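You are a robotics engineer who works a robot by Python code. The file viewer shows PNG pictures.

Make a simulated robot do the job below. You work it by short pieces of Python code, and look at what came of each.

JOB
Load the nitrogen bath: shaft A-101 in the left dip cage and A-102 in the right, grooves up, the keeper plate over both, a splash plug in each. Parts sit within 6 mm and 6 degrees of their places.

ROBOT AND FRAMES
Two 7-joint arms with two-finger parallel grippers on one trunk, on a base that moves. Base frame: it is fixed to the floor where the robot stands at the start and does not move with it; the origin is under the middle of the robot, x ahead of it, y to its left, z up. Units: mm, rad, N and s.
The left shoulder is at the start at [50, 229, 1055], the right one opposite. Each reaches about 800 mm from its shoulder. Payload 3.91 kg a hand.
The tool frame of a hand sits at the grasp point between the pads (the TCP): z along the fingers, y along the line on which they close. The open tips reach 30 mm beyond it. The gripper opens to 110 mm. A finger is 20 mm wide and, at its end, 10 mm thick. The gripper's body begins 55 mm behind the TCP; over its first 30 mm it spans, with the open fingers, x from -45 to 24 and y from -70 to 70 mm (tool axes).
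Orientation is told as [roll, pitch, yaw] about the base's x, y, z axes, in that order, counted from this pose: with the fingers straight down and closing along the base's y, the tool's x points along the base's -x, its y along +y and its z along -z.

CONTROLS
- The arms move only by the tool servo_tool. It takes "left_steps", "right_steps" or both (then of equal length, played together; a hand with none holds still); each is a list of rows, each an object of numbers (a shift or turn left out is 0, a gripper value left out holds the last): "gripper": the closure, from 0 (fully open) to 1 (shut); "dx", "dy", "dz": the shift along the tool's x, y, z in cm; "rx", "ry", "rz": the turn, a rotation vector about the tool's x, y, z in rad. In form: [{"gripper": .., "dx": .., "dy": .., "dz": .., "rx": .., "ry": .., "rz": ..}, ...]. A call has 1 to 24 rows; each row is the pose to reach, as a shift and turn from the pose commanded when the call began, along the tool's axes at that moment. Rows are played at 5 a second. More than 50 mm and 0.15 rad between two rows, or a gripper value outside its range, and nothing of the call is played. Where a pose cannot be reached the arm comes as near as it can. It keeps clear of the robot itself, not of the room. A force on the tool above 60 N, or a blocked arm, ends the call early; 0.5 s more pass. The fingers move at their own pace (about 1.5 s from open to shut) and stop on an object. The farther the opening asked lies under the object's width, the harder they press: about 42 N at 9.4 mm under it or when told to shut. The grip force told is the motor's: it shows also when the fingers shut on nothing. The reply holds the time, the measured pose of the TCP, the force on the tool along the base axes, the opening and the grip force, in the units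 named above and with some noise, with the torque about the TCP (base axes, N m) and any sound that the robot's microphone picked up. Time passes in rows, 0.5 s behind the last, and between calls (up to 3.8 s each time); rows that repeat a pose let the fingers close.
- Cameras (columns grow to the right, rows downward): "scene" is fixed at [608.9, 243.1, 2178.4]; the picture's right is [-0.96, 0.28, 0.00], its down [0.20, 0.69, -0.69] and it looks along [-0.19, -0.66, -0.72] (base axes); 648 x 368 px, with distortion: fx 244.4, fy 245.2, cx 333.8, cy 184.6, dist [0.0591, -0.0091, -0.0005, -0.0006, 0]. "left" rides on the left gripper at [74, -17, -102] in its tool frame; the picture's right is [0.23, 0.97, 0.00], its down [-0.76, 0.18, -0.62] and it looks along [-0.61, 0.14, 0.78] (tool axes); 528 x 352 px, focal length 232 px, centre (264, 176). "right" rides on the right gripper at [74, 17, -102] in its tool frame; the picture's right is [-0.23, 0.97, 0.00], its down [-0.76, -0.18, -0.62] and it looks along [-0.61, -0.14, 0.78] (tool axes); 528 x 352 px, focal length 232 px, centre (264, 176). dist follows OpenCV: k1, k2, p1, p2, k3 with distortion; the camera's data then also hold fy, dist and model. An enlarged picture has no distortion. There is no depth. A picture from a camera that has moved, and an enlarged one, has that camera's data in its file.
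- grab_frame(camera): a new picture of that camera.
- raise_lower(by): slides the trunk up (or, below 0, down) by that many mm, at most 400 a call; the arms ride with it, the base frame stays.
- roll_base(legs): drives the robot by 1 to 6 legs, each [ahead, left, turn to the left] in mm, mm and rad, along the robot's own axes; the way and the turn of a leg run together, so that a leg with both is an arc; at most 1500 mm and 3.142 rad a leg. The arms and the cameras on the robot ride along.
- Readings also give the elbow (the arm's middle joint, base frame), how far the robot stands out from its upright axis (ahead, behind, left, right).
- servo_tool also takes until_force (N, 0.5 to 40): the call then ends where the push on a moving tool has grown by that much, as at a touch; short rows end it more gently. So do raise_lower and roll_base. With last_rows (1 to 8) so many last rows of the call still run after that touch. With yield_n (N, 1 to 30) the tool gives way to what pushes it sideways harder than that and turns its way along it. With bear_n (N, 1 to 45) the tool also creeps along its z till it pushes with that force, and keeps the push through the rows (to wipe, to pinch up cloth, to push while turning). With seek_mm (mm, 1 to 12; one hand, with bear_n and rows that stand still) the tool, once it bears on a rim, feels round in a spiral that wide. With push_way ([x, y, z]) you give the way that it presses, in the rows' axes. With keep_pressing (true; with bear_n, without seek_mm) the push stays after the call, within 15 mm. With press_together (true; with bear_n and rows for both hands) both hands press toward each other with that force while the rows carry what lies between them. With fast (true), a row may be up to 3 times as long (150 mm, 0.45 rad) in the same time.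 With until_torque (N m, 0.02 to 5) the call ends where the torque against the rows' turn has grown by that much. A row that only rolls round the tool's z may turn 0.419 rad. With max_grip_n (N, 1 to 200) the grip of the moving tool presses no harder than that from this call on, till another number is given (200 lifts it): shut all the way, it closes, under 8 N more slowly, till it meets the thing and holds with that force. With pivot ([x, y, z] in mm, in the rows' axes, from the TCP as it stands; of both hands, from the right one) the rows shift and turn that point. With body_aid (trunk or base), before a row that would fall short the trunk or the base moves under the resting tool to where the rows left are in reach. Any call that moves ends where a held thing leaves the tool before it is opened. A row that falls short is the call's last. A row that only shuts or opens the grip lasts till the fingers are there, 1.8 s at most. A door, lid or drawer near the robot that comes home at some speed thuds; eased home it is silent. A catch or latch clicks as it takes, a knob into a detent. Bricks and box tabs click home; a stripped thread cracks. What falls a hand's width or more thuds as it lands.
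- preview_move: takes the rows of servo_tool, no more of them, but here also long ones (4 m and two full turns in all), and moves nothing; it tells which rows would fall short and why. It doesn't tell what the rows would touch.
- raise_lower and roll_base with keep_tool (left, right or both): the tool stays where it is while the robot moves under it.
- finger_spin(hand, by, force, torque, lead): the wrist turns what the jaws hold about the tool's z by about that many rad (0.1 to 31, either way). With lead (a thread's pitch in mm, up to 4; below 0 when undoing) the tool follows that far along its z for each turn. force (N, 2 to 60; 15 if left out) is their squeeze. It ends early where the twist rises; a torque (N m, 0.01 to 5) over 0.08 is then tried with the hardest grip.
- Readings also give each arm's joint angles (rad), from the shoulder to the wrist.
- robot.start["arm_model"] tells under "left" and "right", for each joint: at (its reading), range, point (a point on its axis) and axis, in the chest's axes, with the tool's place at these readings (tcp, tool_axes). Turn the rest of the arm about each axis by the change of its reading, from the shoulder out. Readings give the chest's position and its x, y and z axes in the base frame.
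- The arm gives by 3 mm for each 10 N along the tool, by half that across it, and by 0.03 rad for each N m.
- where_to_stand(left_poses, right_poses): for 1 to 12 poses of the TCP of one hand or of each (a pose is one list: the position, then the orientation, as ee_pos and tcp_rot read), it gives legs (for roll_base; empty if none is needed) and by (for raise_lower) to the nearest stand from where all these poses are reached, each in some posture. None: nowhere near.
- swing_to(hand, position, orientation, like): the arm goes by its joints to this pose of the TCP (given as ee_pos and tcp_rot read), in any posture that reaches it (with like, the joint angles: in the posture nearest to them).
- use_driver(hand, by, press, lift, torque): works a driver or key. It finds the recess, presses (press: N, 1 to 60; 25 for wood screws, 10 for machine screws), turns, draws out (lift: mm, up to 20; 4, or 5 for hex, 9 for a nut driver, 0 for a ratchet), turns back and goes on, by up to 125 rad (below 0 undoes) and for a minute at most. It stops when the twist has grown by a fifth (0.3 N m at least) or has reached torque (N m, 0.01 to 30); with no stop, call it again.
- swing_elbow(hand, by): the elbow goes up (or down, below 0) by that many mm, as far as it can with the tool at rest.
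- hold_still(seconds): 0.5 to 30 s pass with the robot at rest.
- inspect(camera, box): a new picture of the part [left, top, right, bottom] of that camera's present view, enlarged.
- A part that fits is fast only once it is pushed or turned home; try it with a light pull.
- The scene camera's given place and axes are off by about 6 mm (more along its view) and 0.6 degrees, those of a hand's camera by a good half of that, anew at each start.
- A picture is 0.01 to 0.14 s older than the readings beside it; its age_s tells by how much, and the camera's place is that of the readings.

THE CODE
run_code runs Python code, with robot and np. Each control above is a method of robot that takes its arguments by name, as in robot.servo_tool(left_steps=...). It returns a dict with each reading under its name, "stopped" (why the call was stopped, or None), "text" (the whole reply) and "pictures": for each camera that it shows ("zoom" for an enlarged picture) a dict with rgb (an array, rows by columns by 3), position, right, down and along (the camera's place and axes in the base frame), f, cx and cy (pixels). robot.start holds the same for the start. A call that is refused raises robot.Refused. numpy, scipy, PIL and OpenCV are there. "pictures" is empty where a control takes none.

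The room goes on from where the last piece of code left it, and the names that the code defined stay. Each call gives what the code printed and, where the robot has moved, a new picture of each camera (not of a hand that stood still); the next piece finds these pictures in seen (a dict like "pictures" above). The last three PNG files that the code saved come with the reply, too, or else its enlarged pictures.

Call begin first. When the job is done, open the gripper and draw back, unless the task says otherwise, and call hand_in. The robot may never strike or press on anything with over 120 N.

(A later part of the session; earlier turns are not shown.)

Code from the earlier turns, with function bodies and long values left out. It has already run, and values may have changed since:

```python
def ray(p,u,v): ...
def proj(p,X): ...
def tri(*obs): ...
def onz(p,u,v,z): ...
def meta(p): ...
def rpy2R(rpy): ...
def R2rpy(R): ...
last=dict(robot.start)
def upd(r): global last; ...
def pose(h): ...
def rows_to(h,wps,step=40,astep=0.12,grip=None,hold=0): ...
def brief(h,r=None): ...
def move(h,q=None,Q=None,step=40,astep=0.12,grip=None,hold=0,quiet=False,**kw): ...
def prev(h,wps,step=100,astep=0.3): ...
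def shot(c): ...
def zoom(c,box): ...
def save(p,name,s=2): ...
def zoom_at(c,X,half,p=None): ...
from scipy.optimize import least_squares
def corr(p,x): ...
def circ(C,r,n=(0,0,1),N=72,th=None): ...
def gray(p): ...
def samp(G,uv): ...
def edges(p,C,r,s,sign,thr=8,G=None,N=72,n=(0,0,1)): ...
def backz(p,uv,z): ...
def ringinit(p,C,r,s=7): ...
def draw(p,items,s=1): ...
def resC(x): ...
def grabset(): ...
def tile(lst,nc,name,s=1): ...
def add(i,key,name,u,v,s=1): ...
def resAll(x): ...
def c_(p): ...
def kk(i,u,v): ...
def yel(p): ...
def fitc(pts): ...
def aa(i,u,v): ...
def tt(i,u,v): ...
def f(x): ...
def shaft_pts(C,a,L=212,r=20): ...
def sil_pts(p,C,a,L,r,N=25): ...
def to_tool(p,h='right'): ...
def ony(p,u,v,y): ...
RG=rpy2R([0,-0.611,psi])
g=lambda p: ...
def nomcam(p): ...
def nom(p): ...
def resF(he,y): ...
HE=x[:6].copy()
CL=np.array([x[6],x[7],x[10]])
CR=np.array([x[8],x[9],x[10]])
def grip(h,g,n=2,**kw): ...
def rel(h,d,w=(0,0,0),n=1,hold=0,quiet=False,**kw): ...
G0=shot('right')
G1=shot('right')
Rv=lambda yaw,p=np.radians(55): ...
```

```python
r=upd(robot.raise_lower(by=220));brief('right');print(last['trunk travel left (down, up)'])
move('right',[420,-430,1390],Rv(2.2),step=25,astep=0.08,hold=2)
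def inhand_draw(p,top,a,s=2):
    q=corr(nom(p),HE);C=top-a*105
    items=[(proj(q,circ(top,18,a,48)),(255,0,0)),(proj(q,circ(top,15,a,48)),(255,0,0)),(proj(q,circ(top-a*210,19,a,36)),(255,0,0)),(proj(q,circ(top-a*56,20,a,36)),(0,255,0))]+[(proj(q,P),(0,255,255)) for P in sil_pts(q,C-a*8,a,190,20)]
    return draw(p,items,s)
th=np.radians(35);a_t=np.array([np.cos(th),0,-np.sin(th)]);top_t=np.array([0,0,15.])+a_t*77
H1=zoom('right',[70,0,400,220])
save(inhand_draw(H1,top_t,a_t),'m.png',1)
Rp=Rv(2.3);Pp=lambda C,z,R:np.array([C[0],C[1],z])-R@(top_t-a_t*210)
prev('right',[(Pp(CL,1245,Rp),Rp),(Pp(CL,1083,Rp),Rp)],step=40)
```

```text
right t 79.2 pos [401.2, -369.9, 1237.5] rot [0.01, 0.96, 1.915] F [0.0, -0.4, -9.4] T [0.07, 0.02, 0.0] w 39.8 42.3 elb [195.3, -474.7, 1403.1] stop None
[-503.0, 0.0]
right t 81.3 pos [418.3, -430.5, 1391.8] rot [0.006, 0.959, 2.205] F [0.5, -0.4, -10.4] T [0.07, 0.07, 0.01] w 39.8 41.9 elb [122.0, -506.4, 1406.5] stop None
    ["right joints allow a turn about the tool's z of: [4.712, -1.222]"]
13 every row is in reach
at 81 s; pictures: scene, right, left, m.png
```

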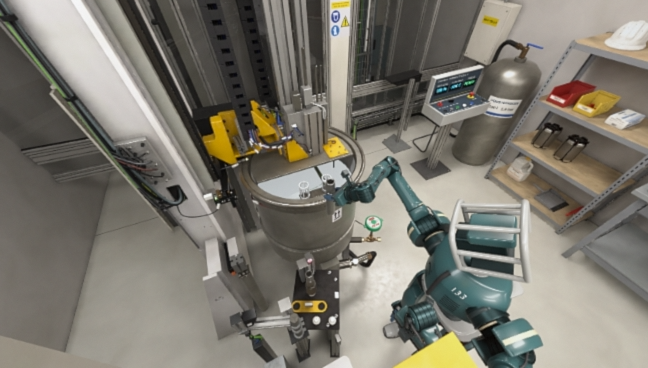

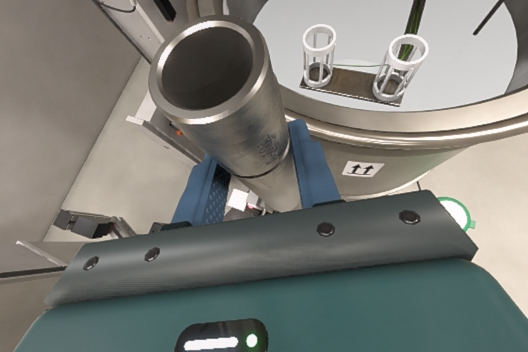

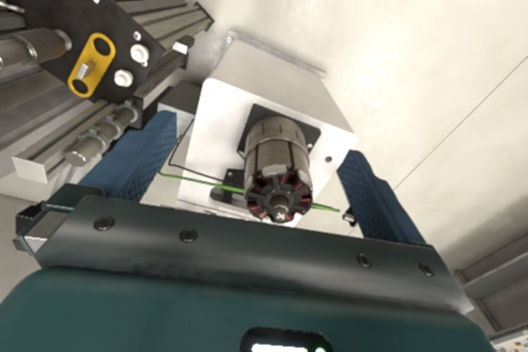

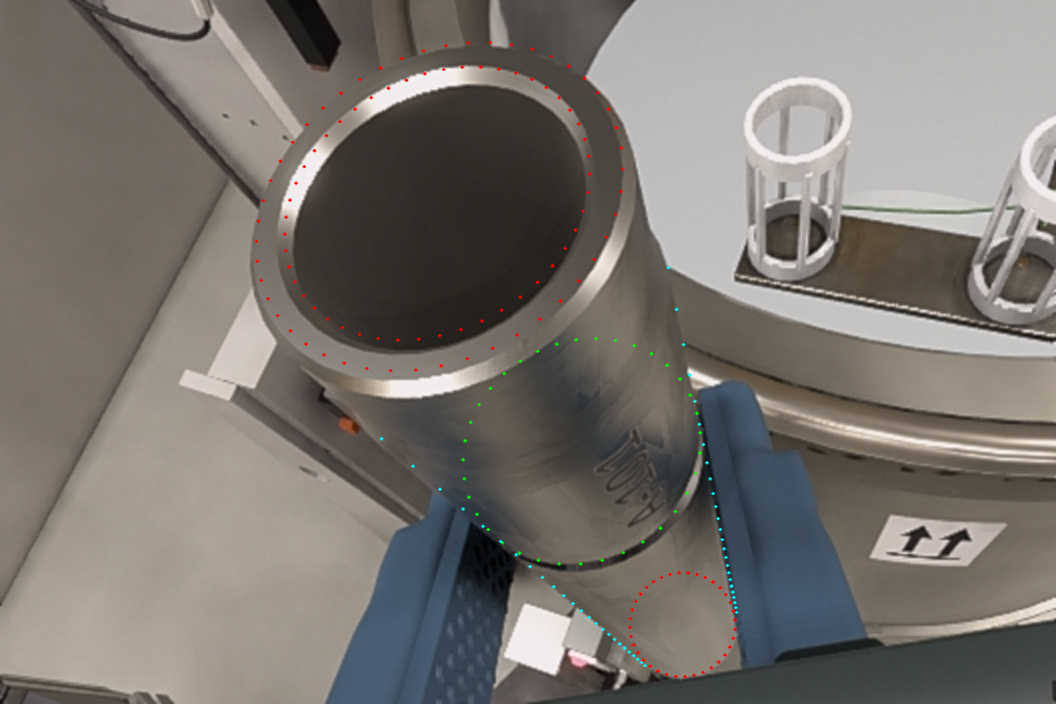

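```python
move('right',Pp(CL,1250,Rp),Rp,step=25,astep=0.08)
move('right',Pp(CL,1196,Rp),Rp,step=15,hold=3,until_force=5)
def cage_check(C,top,a,box=[215,150,335,230]):
    z=zoom('right',box);q=corr(nom(z),HE);p=c_(z)
    items=[(proj(q,circ(top-a*210,19,a,48)),(255,0,0))]+[(proj(q,P),(0,255,255)) for P in sil_pts(q,top-a*150,a,120,20,12)]
    items+=[(proj(p,circ(C,23.4,N=48)),(0,255,0)),(proj(p,circ(C,28,N=48)),(0,255,0))]
    return z,draw(z,items,1.5)
z1,im=cage_check(CL,top_t,a_t)
zs=zoom('scene',[278,150,338,205])
tile([im,z1,zs],2,'m.png')
```

```text
right t 84.8 pos [498.7, -709.3, 1391.1] rot [-0.012, 0.96, 2.288] F [0.2, -0.1, -8.9] T [0.08, 0.05, -0.02] w 39.8 42.3 elb [135.1, -513.8, 1365.6] stop None
    ["right joints allow a turn about the tool's z of: [5.585, -0.349]"]
right t 88.3 pos [499.1, -707.7, 1337.3] rot [0.001, 0.96, 2.299] F [-0.4, 0.0, -9.9] T [0.1, 0.05, -0.02] w 39.8 41.9 elb [118.3, -526.0, 1339.3] stop None
    ["right joints allow a turn about the tool's z of: [5.411, -0.524]"]
at 88 s; pictures: scene, right, m.png
```

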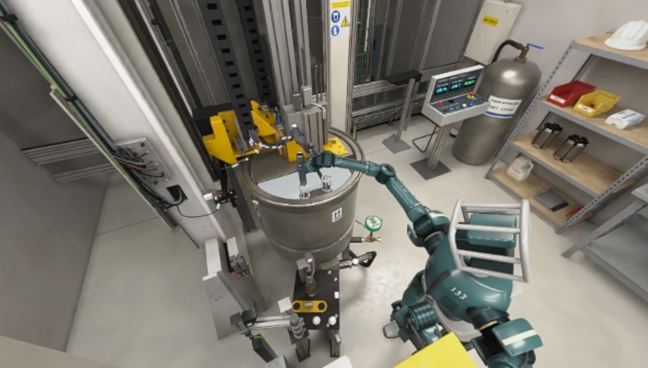

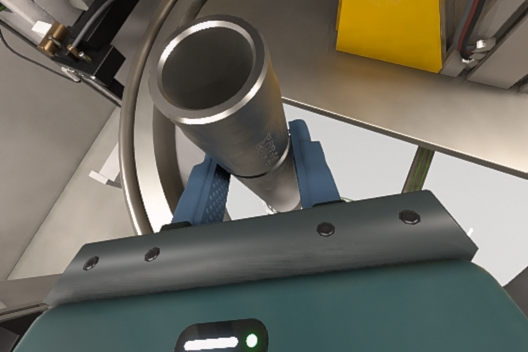

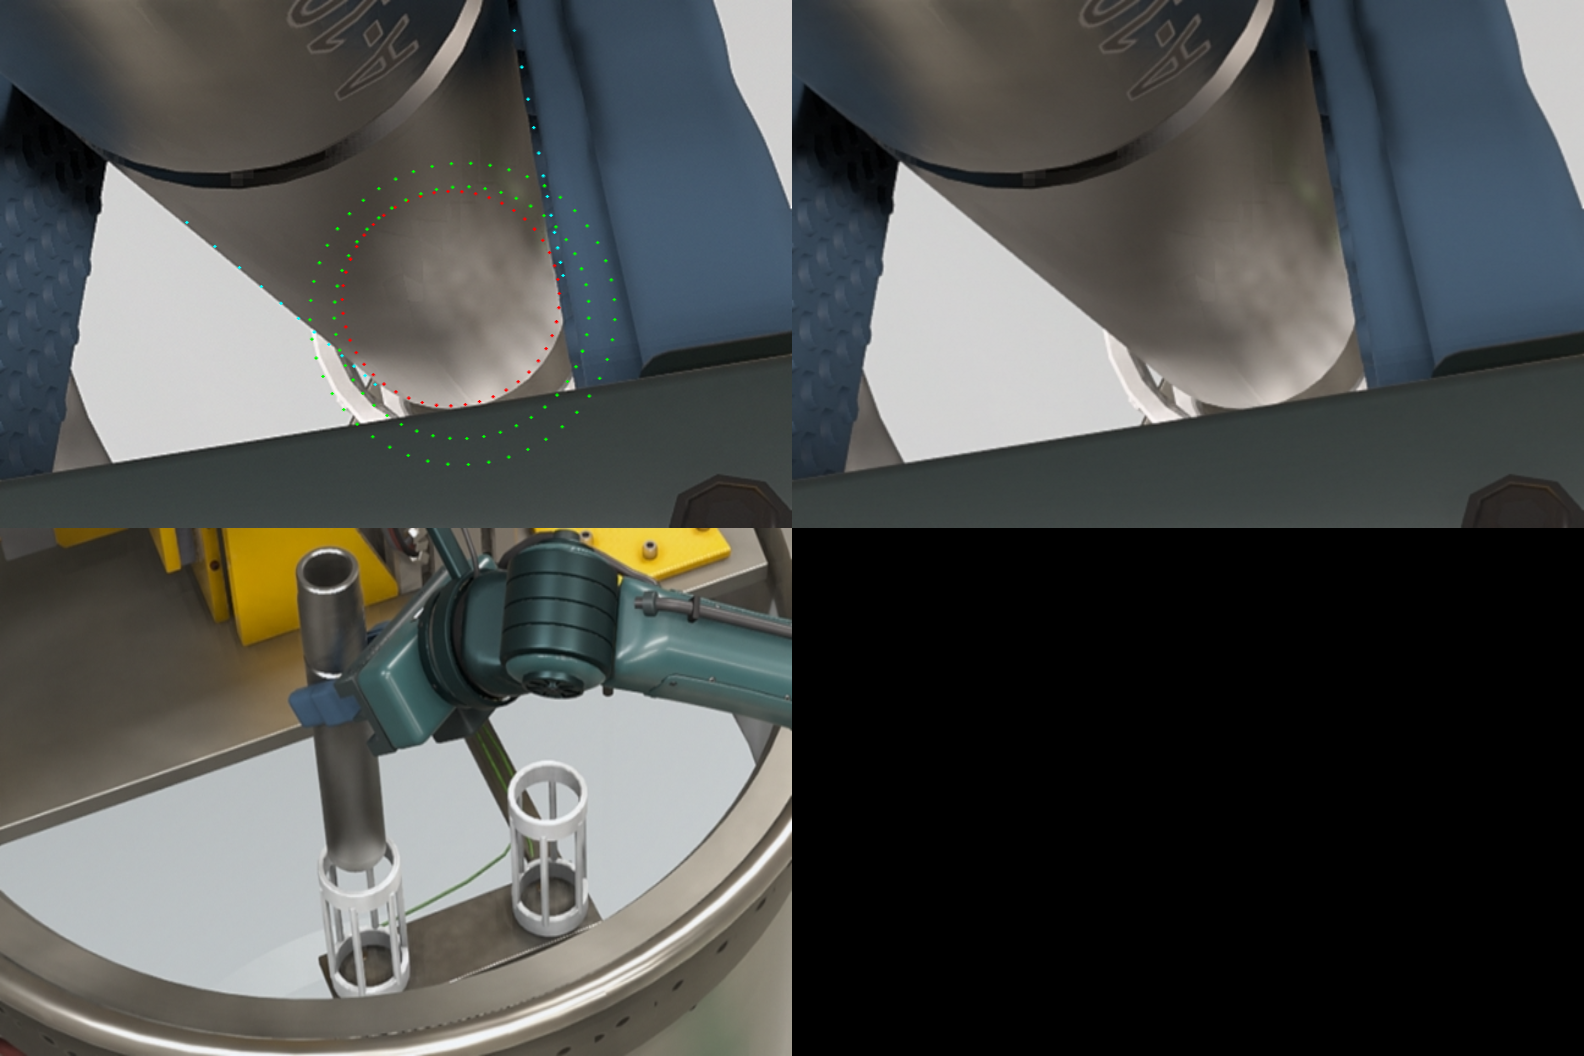

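```python
def foot(): 
    P,R=pose('right');return P+R@(top_t-a_t*210),P+R@top_t
print(foot())
move('right',Pp(CL,1165,Rp),Rp,step=3,hold=2,until_force=4)
print(foot())
if not last['stopped']:
    move('right',Pp(CL,1105,Rp),Rp,step=5,hold=2,until_force=4);print(foot())
z1,im=cage_check(CL,top_t,a_t)
zs=zoom('scene',[278,155,338,210])
tile([im,zs],2,'m.png')
```

```text
(array([ 507.22, -716.94, 1195.7 ]), array([ 507.3 , -716.85, 1405.7 ]))
right t 91.0 pos [499.2, -707.9, 1305.9] rot [0.001, 0.96, 2.299] F [0.0, 0.5, -10.1] T [0.11, 0.06, 0.0] w 39.8 42.3 elb [115.2, -530.8, 1327.8] stop None
    ["right joints allow a turn about the tool's z of: [5.411, -0.524]"]
(array([ 507.32, -717.14, 1164.3 ]), array([ 507.4 , -717.05, 1374.3 ]))
right t 94.0 pos [495.8, -707.3, 1247.2] rot [0.0, 0.961, 2.301] F [0.8, -0.3, -10.6] T [0.06, 0.07, -0.02] w 39.8 41.7 elb [100.5, -534.3, 1306.7] stop None
    ["right joints allow a turn about the tool's z of: [5.236, -0.698]"]
(array([ 504.1 , -716.57, 1105.61]), array([ 503.95, -716.4 , 1315.61]))
at 94 s; pictures: scene, right, m.png
```

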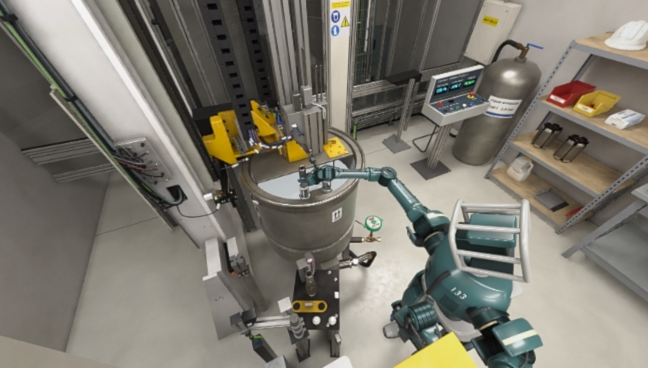

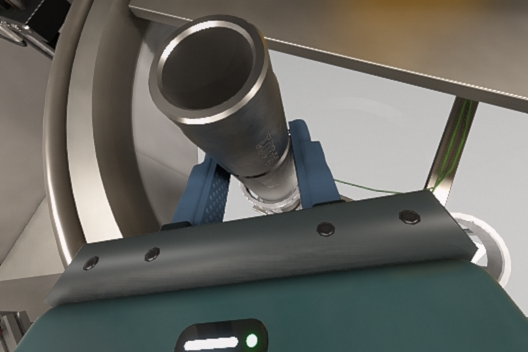

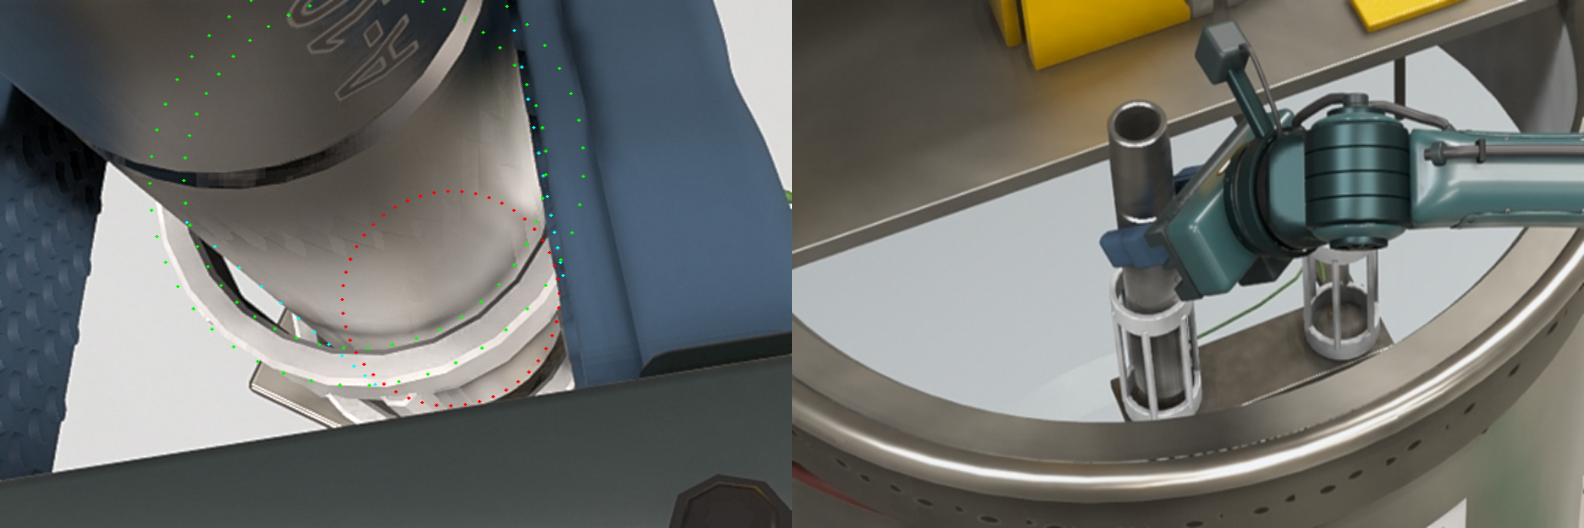

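```python
def ring_offset(z,outer,inner,C,top,a,s=1.5):
    p=c_(z);Rc=np.stack([p['right'],p['down'],p['along']],1);q=corr(nom(z),HE);Rn=np.stack([q['right'],q['down'],q['along']],1)
    Rt=Rc@Rn.T;Pt=p['position']-Rt@q['position']
    T=Pt+Rt@top;Ax=Rt@a;at=T+Ax*(C[2]-T[2])/Ax[2]
    o=backz(p,np.array(outer)/s,C[2]);i=backz(p,np.array(inner)/s,C[2])
    f=lambda c:np.r_[np.linalg.norm(o[:,:2]-c,axis=1)-27.9,np.linalg.norm(i[:,:2]-c,axis=1)-23.4]
    s_=least_squares(f,C[:2]);print('ring',s_.x,'shaft',at,'axis',Ax*100,'res',s_.fun);return s_.x-at[:2]
d=ring_offset(z1,[(157,222),(180,285),(260,357),(370,386),(480,352),(558,280)],[(188,228),(215,280),(290,335),(370,354),(470,320),(545,238)],CL,top_t,a_t);print(d)
```

```text
ring [ 505.49 -717.37] shaft [ 502.83 -717.09 1182.97] axis [  0.01   0.28 100.  ] res [ 0.16  0.07 -0.65 -0.31 -0.36  0.19  0.83  0.43 -0.26  0.25  0.17  0.94]
[ 2.66 -0.27]
at 94 s; pictures: none, as the robot has not moved
```

```python
rel('right',[2.6,-0.3,-8],n=2,hold=2,until_force=5);print(foot())
rel('right',[0,0,-24],n=16,until_force=6);print(foot())
r=upd(robot.hold_still(seconds=0.6));brief('right')
z1,im=cage_check(CL,top_t,a_t,[200,140,320,220])
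zs=zoom('scene',[278,155,338,210])
tile([im,zs],2,'m.png')
```

```text
right t 95.0 pos [497.1, -708.2, 1238.7] rot [0.001, 0.96, 2.299] F [-0.2, 1.4, -9.4] T [0.08, 0.07, 0.02] w 39.8 42.2 elb [101.4, -534.6, 1307.9] stop None
    ["right joints allow a turn about the tool's z of: [5.236, -0.698]"]
(array([ 505.22, -717.44, 1097.1 ]), array([ 505.3 , -717.35, 1307.1 ]))
right t 97.9 pos [498.0, -708.0, 1227.4] rot [0.005, 0.965, 2.301] F [0.2, -1.8, -4.9] T [-0.04, 0.08, 0.0] w 39.8 41.8 elb [99.2, -533.8, 1303.8] stop stopped in row 12 (right hand): the force on the tool changed by as much as was asked; the commanded pose now lies on the row's line, as far along as the tool got
    ["right joints allow a turn about the tool's z of: [5.236, -0.698]", "stopped in row 12 (right hand): the force on the tool changed by as much as was asked; the commanded pose now lies on the row's line, as far along as the tool got"]
(array([ 506.33, -717.99, 1085.86]), array([ 506.07, -716.8 , 1295.86]))
right t 98.5 pos [498.0, -708.0, 1227.4] rot [0.005, 0.965, 2.301] F [0.1, -1.0, -5.1] T [-0.01, 0.03, 0.04] w 39.8 42.2 elb [99.2, -533.8, 1303.8] stop None
at 98 s; pictures: scene, right, m.png
```

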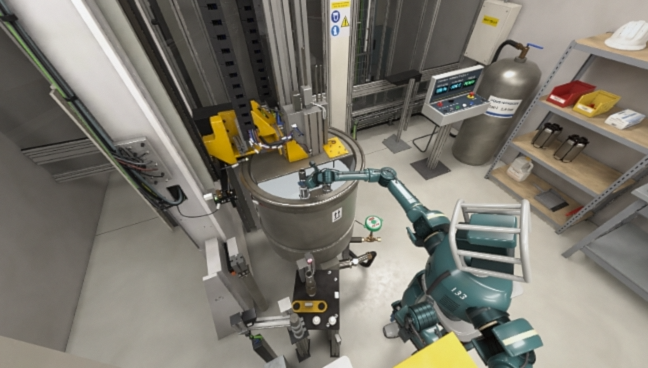

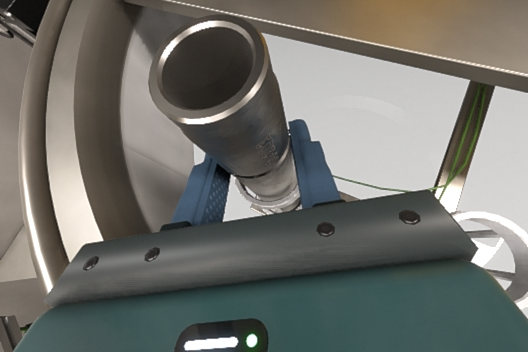

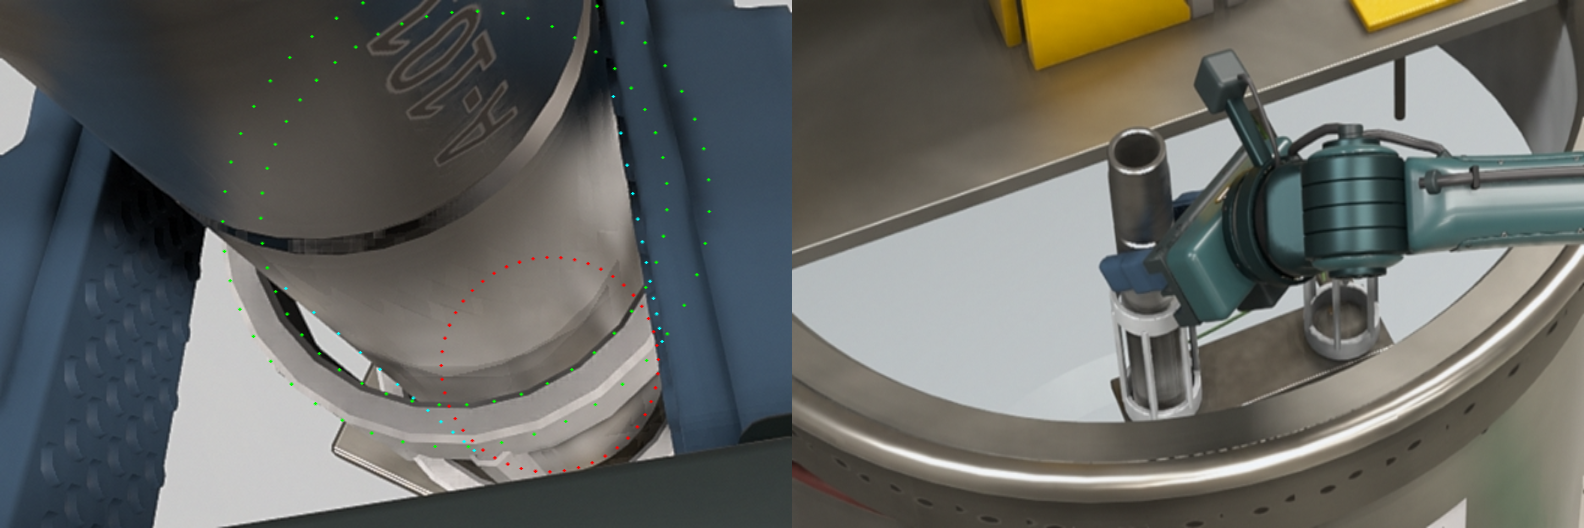

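```python
d=ring_offset(z1,[(229,255),(252,335),(330,412),(440,442),(550,414),(650,335)],[(262,275),(290,335),(360,390),(440,406),(540,378),(640,292)],CL,top_t,a_t);print(d)
rel('right',[0,0,-1.0],n=1,hold=3)
grip('right',0.55,2);grip('right',0.3,1)
tz=Rp[:,2].copy();tz[2]=0;tz/=np.linalg.norm(tz)
rel('right',-tz*60+[0,0,45],n=5,hold=2)
V1=shot('right')
```

```text
ring [ 507.14 -717.26] shaft [ 506.99 -717.21 1182.97] axis [ -0.27   0.56 100.  ] res [-1.08 -0.31 -0.12 -0.12 -0.71 -0.52  0.21  0.66  0.71  0.43 -0.26  0.54]
[ 0.15 -0.05]
right t 99.3 pos [498.0, -708.0, 1227.4] rot [0.005, 0.965, 2.301] F [-0.4, -1.4, -5.6] T [-0.05, 0.07, 0.01] w 39.8 41.9 elb [99.2, -533.8, 1303.8] stop None
    ["right joints allow a turn about the tool's z of: [5.236, -0.698]"]
right t 101.7 pos [498.5, -709.0, 1225.7] rot [0.002, 0.962, 2.301] F [0.2, 0.4, -0.1] T [0.0, 0.02, -0.01] w 49.7 0.0 elb [99.9, -534.9, 1307.0] stop None
    ["right joints allow a turn about the tool's z of: [5.236, -0.698]"]
right t 102.5 pos [498.4, -709.0, 1226.8] rot [0.0, 0.962, 2.309] F [-0.5, -0.2, -0.4] T [0.02, 0.02, -0.02] w 76.8 0.0 elb [101.9, -535.5, 1302.4] stop None
    ["right joints allow a turn about the tool's z of: [5.236, -0.698]"]
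right t 104.0 pos [458.4, -664.3, 1271.0] rot [0.002, 0.963, 2.309] F [0.2, -0.6, 0.2] T [-0.02, -0.02, 0.0] w 76.8 0.0 elb [67.5, -539.8, 1287.6] stop None
    ["right joints allow a turn about the tool's z of: [5.236, -0.698]"]
at 104 s; pictures: scene, right
```

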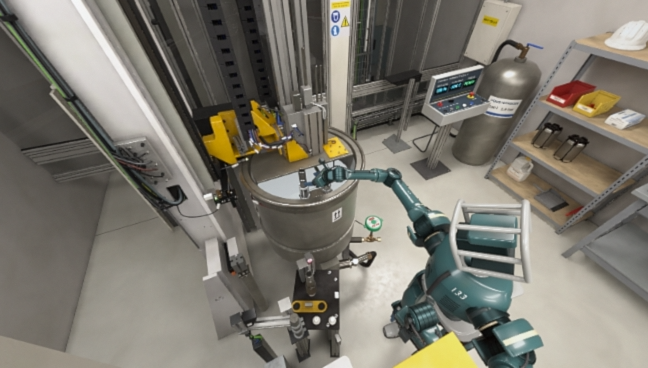

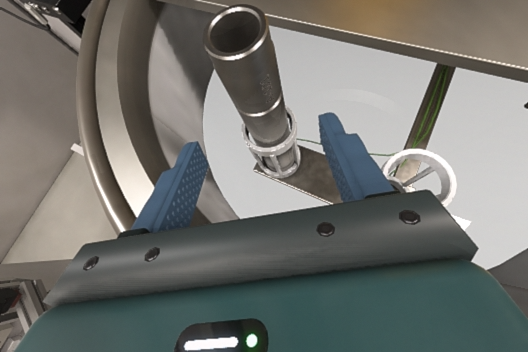

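```python
z=c_(zoom('right',[130,0,400,180]))
up=np.array([0,0,1.]);T1=np.array([CL[0],CL[1],1295.])
items=[(proj(z,circ(T1,18,N=48)),(255,0,0)),(proj(z,circ(CL,28,N=48)),(0,255,0)),(proj(z,circ(CL,23.4,N=48)),(0,255,0))]+[(proj(z,P),(0,255,255)) for P in sil_pts(z,T1-up*110,up,190,20)]
save(draw(z,items,2),'m.png',1)
move('right',[400,-540,1360],Rv(2.3))
move('right',[400,-380,1330],Rv(2.7))
```

```text
right t 105.5 pos [400.2, -540.5, 1359.4] rot [0.002, 0.963, 2.297] F [-0.3, -0.2, -1.2] T [-0.03, 0.01, 0.01] w 76.8 0.0 elb [74.1, -538.0, 1302.7] stop None
    ["right joints allow a turn about the tool's z of: [5.061, -0.873]"]
right t 107.1 pos [401.3, -379.3, 1328.7] rot [-0.005, 0.953, 2.694] F [-0.4, -0.3, 0.8] T [0.01, 0.04, -0.03] w 76.8 0.0 elb [92.2, -532.7, 1320.4] stop None
    ["right joints allow a turn about the tool's z of: [4.887, -1.047]"]
at 107 s; pictures: scene, right, m.png
```

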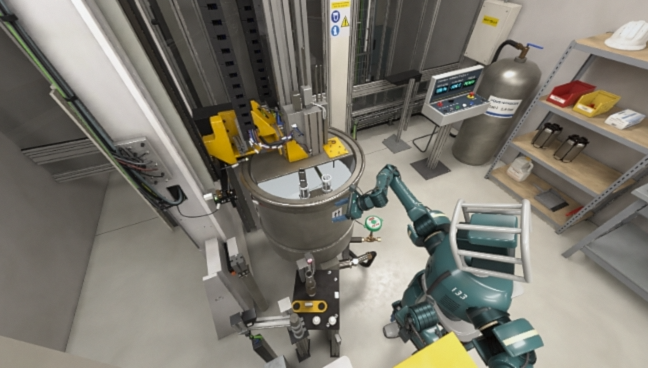

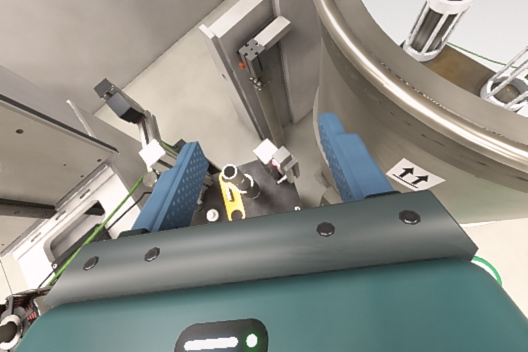

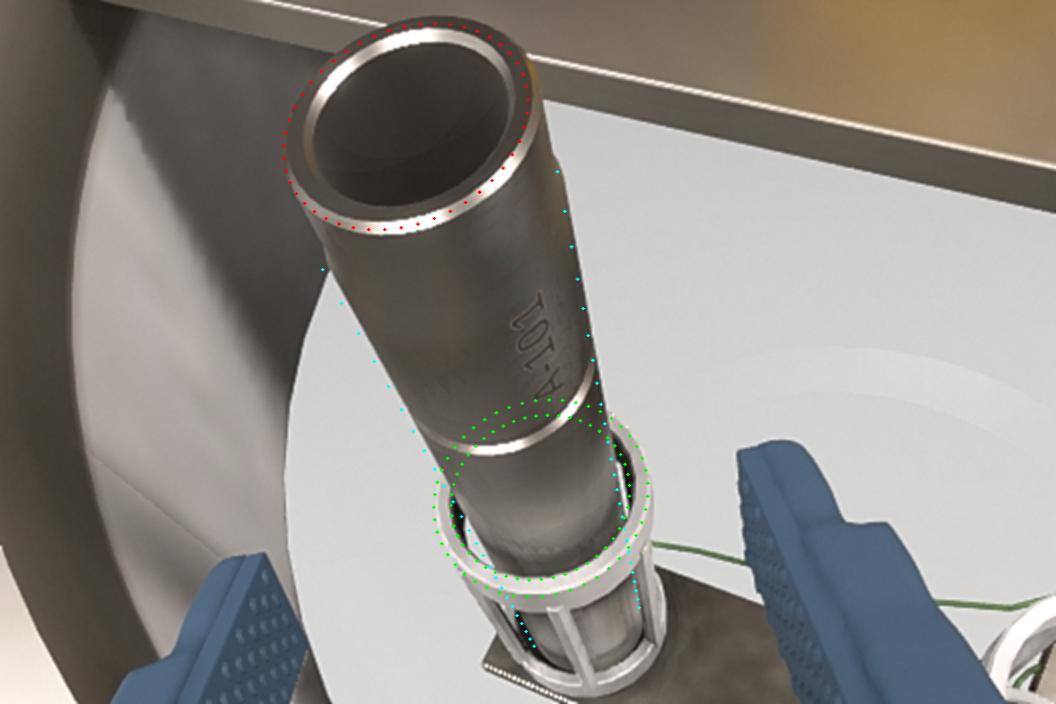

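```python
r=upd(robot.raise_lower(by=-200));brief('right')
TOP2=np.array([579.6,-313.7,951.5])
R2g=Rv(2.85);PG2=TOP2-R2g@top_t;print(PG2)
dirh=R2g[:,2].copy();dirh[2]=0;dirh/=np.linalg.norm(dirh)
prev('right',[(PG2-80*dirh+[0,0,40],R2g),(PG2,R2g),(PG2+[0,0,130],R2g)],step=50)
move('right',PG2-80*dirh+[0,0,40],R2g,hold=3)
z=c_(zoom('right',[130,0,400,180]))
items=[(proj(z,circ(TOP2,18,N=48)),(255,0,0))]+[(proj(z,P),(0,255,255)) for P in sil_pts(z,TOP2-up*70,up,110,20)]
save(draw(z,items,2),'m.png',1)
```

```text
right t 109.9 pos [399.5, -379.9, 1130.8] rot [-0.005, 0.954, 2.696] F [-0.4, -0.4, 0.1] T [-0.02, -0.01, 0.0] w 76.8 0.0 elb [90.0, -536.4, 1128.8] stop None
[ 567.83 -310.17  883.1 ]
10 every row is in reach
right t 111.9 pos [493.5, -286.8, 920.7] rot [0.006, 0.964, 2.855] F [-0.3, 0.2, -0.2] T [-0.05, 0.0, -0.01] w 76.8 0.0 elb [209.0, -492.2, 1120.9] stop None
    ["right joints allow a turn about the tool's z of: [6.109, -1.745]"]
at 112 s; pictures: scene, right, left, m.png
```

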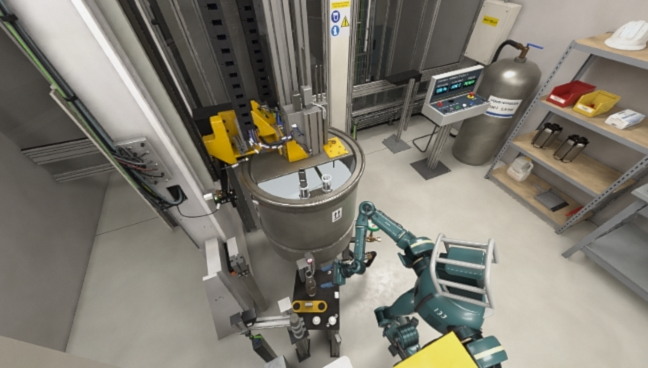

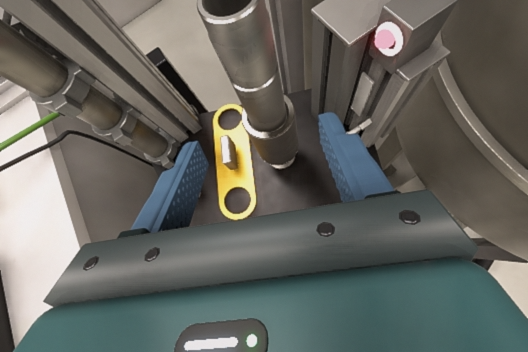

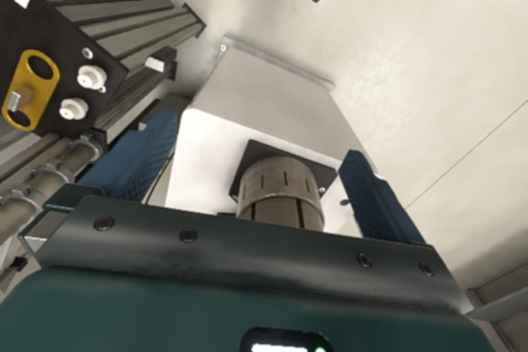

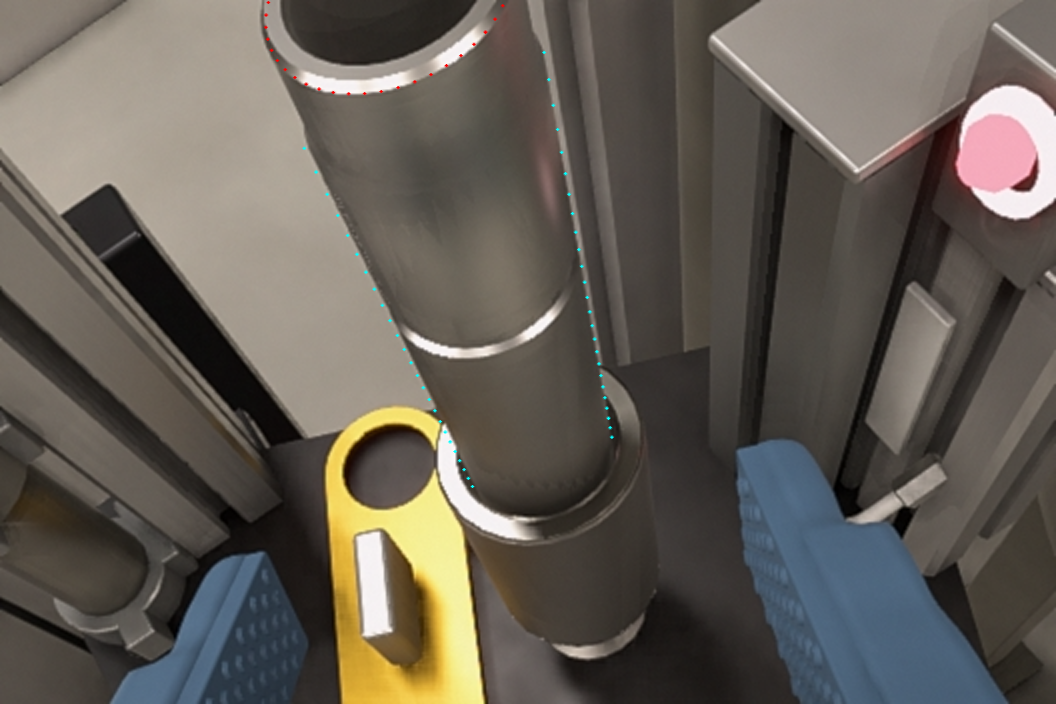

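```python
lat=np.cross(up,dirh)
for X in (tri((z,858/2,178/2),tt(0,130,277)),tri((z,712/2,45/2),tt(1,825,247)),tri((z,995/2,152/2),tt(0,25,322))):
    print(X,(X[0]-TOP2)@dirh,(X[0]-TOP2)@lat)
move('right',PG2-35*dirh+[0,0,10],R2g,step=15,until_force=5)
if not last['stopped']: move('right',PG2,R2g,step=8,hold=3,until_force=5)
H2=zoom('right',[70,0,400,220])
save(inhand_draw(H2,top_t,a_t),'m.png',1)
```

```text
(array([ 573.11, -395.53,  876.05]), [0.2, 0.2]) 17.30888086163334 -80.23625007891893
(array([ 627.77, -389.97,  872.88]), [0.2, 0.2]) 68.05849466631652 -59.20523619936194
(array([ 557.52, -414.47,  883.81]), [0.5, 0.5]) 7.822466305923478 -102.8621911060418
right t 114.5 pos [534.7, -299.9, 894.5] rot [-0.005, 0.959, 2.846] F [0.7, 0.0, -0.4] T [-0.01, -0.01, -0.02] w 76.8 0.0 elb [224.4, -484.3, 1113.7] stop None
    ["right joints allow a turn about the tool's z of: [6.109, -1.745]"]
right t 116.7 pos [567.0, -310.3, 884.4] rot [-0.005, 0.956, 2.845] F [-1.0, 0.6, 0.9] T [-0.01, 0.0, 0.01] w 76.8 0.0 elb [237.3, -474.1, 1111.4] stop None
    ["right joints allow a turn about the tool's z of: [6.283, -1.745]"]
at 117 s; pictures: scene, right, m.png
```

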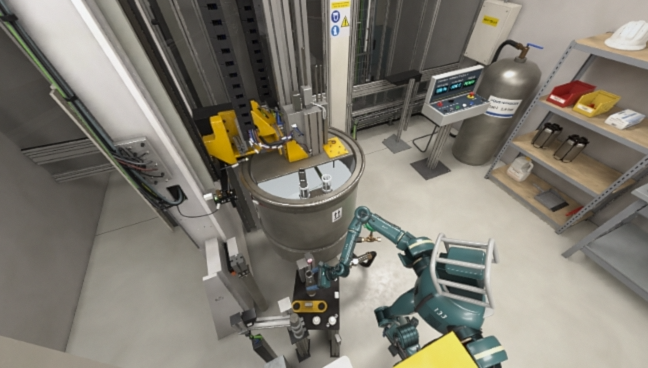

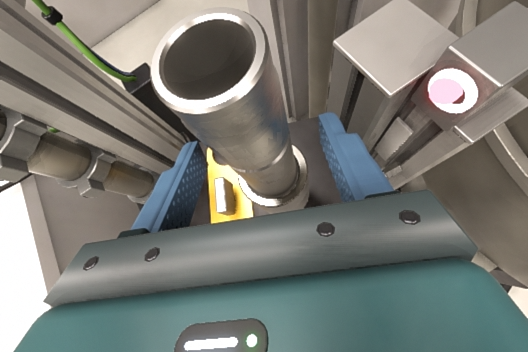

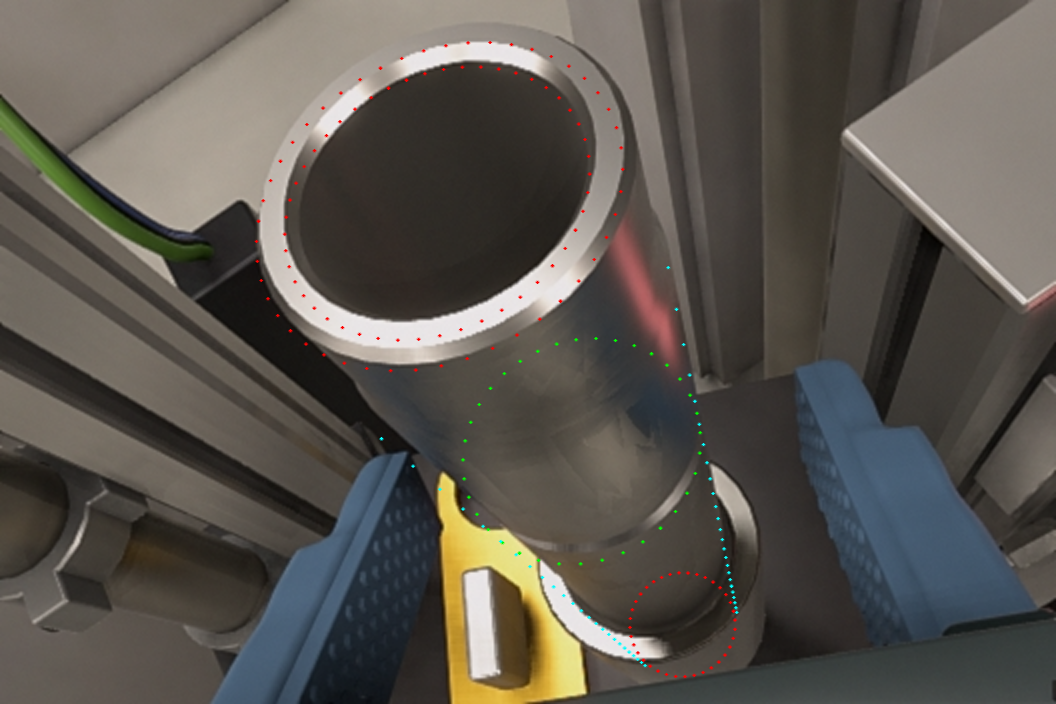

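```python
rel('right',2.8*dirh,n=1,hold=2)
grip('right',0.58,1);grip('right',1.0,3)
rel('right',[0,0,15],n=5,hold=3,until_force=20)
if not last['stopped']: rel('right',[0,0,115],n=16,hold=2,until_force=10)
H2=zoom('right',[70,0,400,220])
save(inhand_draw(H2,top_t,a_t),'m.png',1)
```

```text
right t 117.3 pos [569.7, -311.5, 884.7] rot [-0.005, 0.956, 2.845] F [-1.3, 0.5, 0.5] T [0.01, 0.02, 0.01] w 76.8 0.0 elb [237.3, -474.1, 1111.4] stop None
    ["right joints allow a turn about the tool's z of: [6.283, -1.745]"]
right t 118.1 pos [569.7, -311.4, 884.7] rot [-0.005, 0.956, 2.845] F [-0.3, 0.1, 0.2] T [0.01, 0.0, -0.02] w 46.7 0.0 elb [237.3, -474.1, 1111.4] stop None
    ["right joints allow a turn about the tool's z of: [6.283, -1.745]"]
right t 119.3 pos [569.9, -311.0, 884.7] rot [-0.003, 0.956, 2.846] F [0.2, 0.7, -0.6] T [-0.05, 0.04, 0.0] w 39.9 41.7 elb [237.3, -474.1, 1111.4] stop None
    ["right joints allow a turn about the tool's z of: [6.283, -1.745]"]
right t 121.8 pos [570.4, -311.7, 898.0] rot [-0.005, 0.955, 2.846] F [0.9, 0.2, -9.0] T [0.0, 0.08, 0.03] w 39.9 41.9 elb [233.3, -476.7, 1116.9] stop None
    ["right joints allow a turn about the tool's z of: [6.283, -1.745]"]
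right t 127.0 pos [570.3, -309.6, 1012.6] rot [-0.005, 0.955, 2.845] F [-0.4, -0.2, -9.7] T [0.04, 0.1, -0.04] w 39.9 42.4 elb [216.0, -479.8, 1160.3] stop None
    ["right joints allow a turn about the tool's z of: [6.283, -1.571]"]
at 127 s; pictures: scene, right, m.png
```

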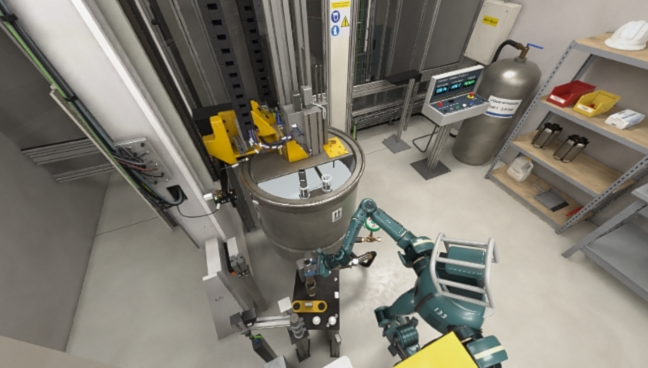

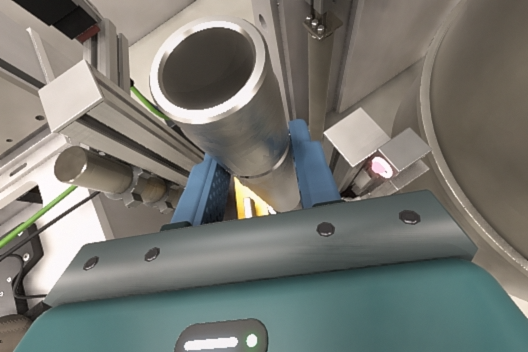

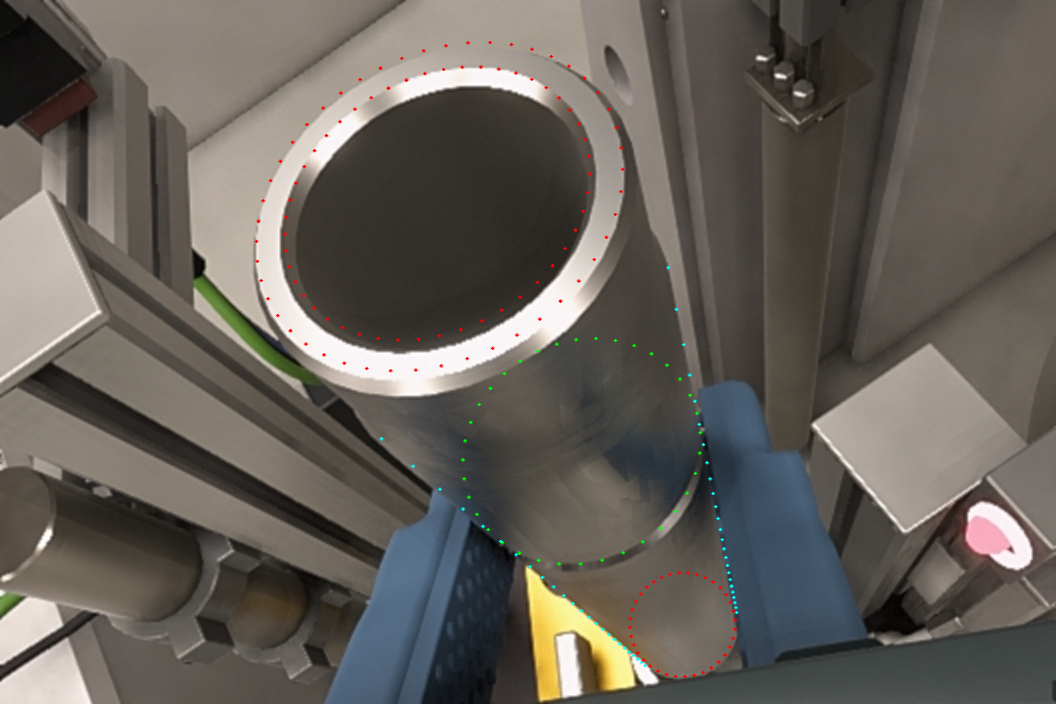

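```python
move('right',[450,-330,1090],Rv(2.7),step=25,astep=0.08)
r=upd(robot.raise_lower(by=float(last['trunk travel left (down, up)'][1])));brief('right')
move('right',[390,-450,1392],Rv(2.25),step=25,astep=0.08)
Rp=Rv(2.15)
prev('right',[(Pp(CR,1250,Rp),Rp),(Pp(CR,1083,Rp),Rp)],step=40)
print(foot())
```

```text
right t 128.7 pos [449.6, -330.5, 1090.8] rot [0.0, 0.965, 2.705] F [1.4, -0.3, -8.8] T [0.05, 0.11, 0.01] w 39.9 41.6 elb [143.7, -514.2, 1161.0] stop None
    ["right joints allow a turn about the tool's z of: [4.712, -1.396]"]
right t 131.6 pos [450.0, -330.9, 1289.1] rot [0.002, 0.963, 2.705] F [0.2, -0.4, -10.4] T [0.06, 0.12, -0.04] w 39.9 41.6 elb [144.5, -512.9, 1363.4] stop None
right t 133.6 pos [388.4, -449.3, 1394.2] rot [0.001, 0.956, 2.247] F [0.3, -0.8, -9.2] T [0.09, 0.08, -0.06] w 39.9 42.3 elb [108.3, -522.1, 1364.0] stop None
    ["right joints allow a turn about the tool's z of: [4.712, -1.222]"]
12 every row is in reach
(array([ 395.67, -458.51, 1252.55]), array([ 396.28, -459.07, 1462.55]))
at 134 s; pictures: scene, right, left
```

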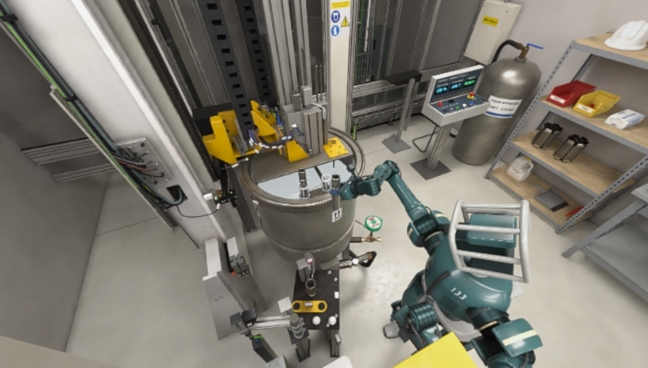

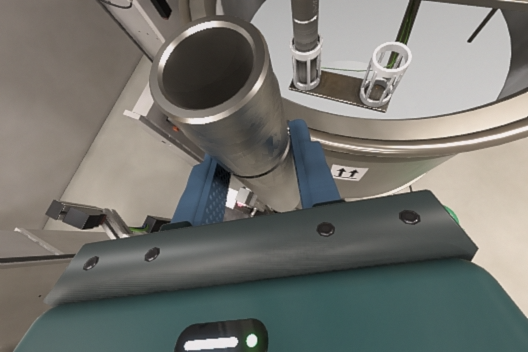

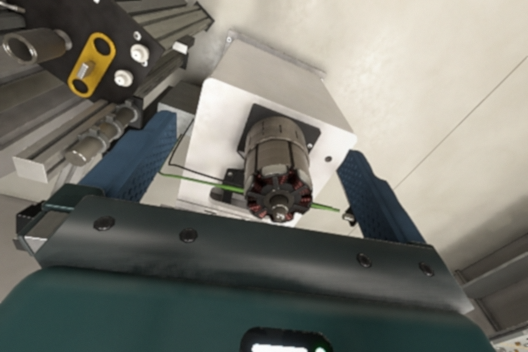

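```python
move('right',Pp(CR,1250,Rp),Rp,step=25,astep=0.08)
move('right',Pp(CR,1195,Rp),Rp,step=15,hold=3,until_force=5);print(foot(),CR)
z1,im=cage_check(CR,top_t,a_t)
zs=zoom('scene',[288,150,348,205])
tile([im,zs],2,'m.png')
```

```text
right t 137.1 pos [360.7, -726.7, 1391.4] rot [0.002, 0.963, 2.157] F [-0.5, 0.0, -9.7] T [0.11, 0.06, 0.0] w 39.9 41.7 elb [63.5, -539.9, 1295.1] stop None
    ["right joints allow a turn about the tool's z of: [5.585, -0.349]"]
right t 140.1 pos [360.7, -727.1, 1338.3] rot [0.001, 0.958, 2.144] F [0.3, 0.9, -9.8] T [0.12, 0.06, 0.0] w 39.9 42.0 elb [45.0, -538.7, 1264.8] stop None
    ["right joints allow a turn about the tool's z of: [5.411, -0.524]"]
(array([ 367.14, -737.24, 1196.67]), array([ 367.46, -737.52, 1406.67])) [ 366.91 -737.48 1182.97]
at 140 s; pictures: scene, right, m.png
```

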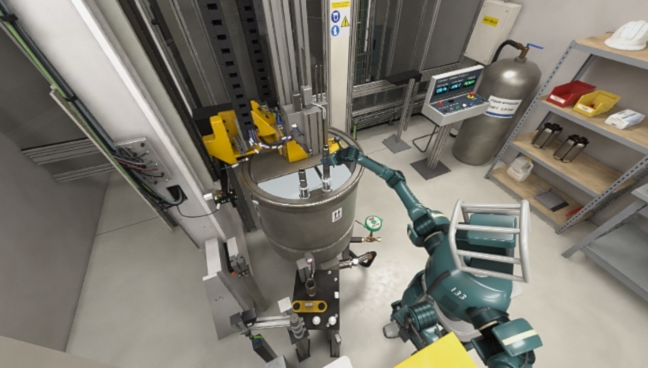

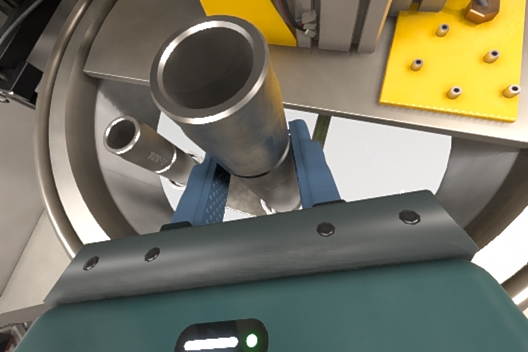

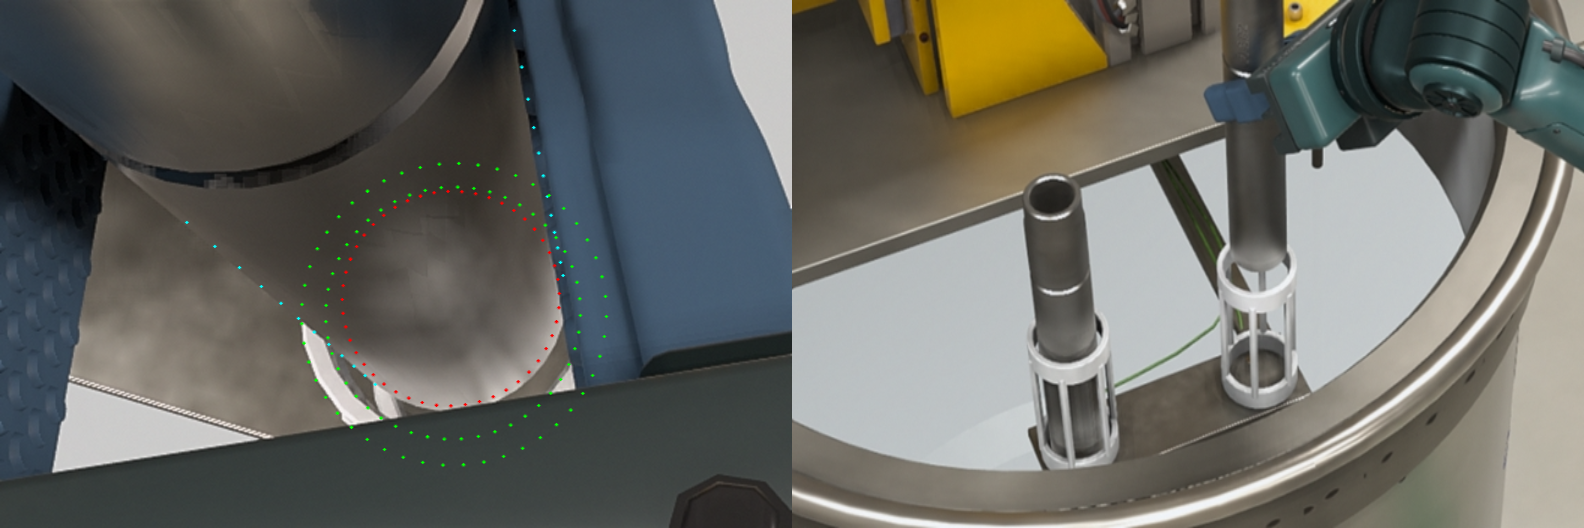

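```python
rel('right',[0,0,-30],n=10,hold=1,until_force=4)
if not last['stopped']: rel('right',[0,0,-64],n=13,hold=2,until_force=4)
print(foot())
z1,im=cage_check(CR,top_t,a_t,[200,140,320,220])
zs=zoom('scene',[288,150,348,205])
tile([im,zs],2,'m.png')
```

```text
right t 142.5 pos [360.9, -726.7, 1307.0] rot [0.001, 0.958, 2.144] F [-0.1, 0.4, -8.7] T [0.08, 0.07, 0.01] w 39.9 41.9 elb [31.7, -537.2, 1247.8] stop None
    ["right joints allow a turn about the tool's z of: [5.411, -0.524]"]
right t 145.7 pos [360.0, -726.3, 1242.4] rot [0.001, 0.958, 2.144] F [-1.0, 0.4, -9.8] T [0.1, 0.06, 0.06] w 39.9 42.1 elb [9.1, -535.0, 1226.4] stop None
    ["right joints allow a turn about the tool's z of: [5.411, -0.698]"]
(array([ 366.44, -736.44, 1100.77]), array([ 366.76, -736.72, 1310.77]))
at 146 s; pictures: scene, right, m.png
```

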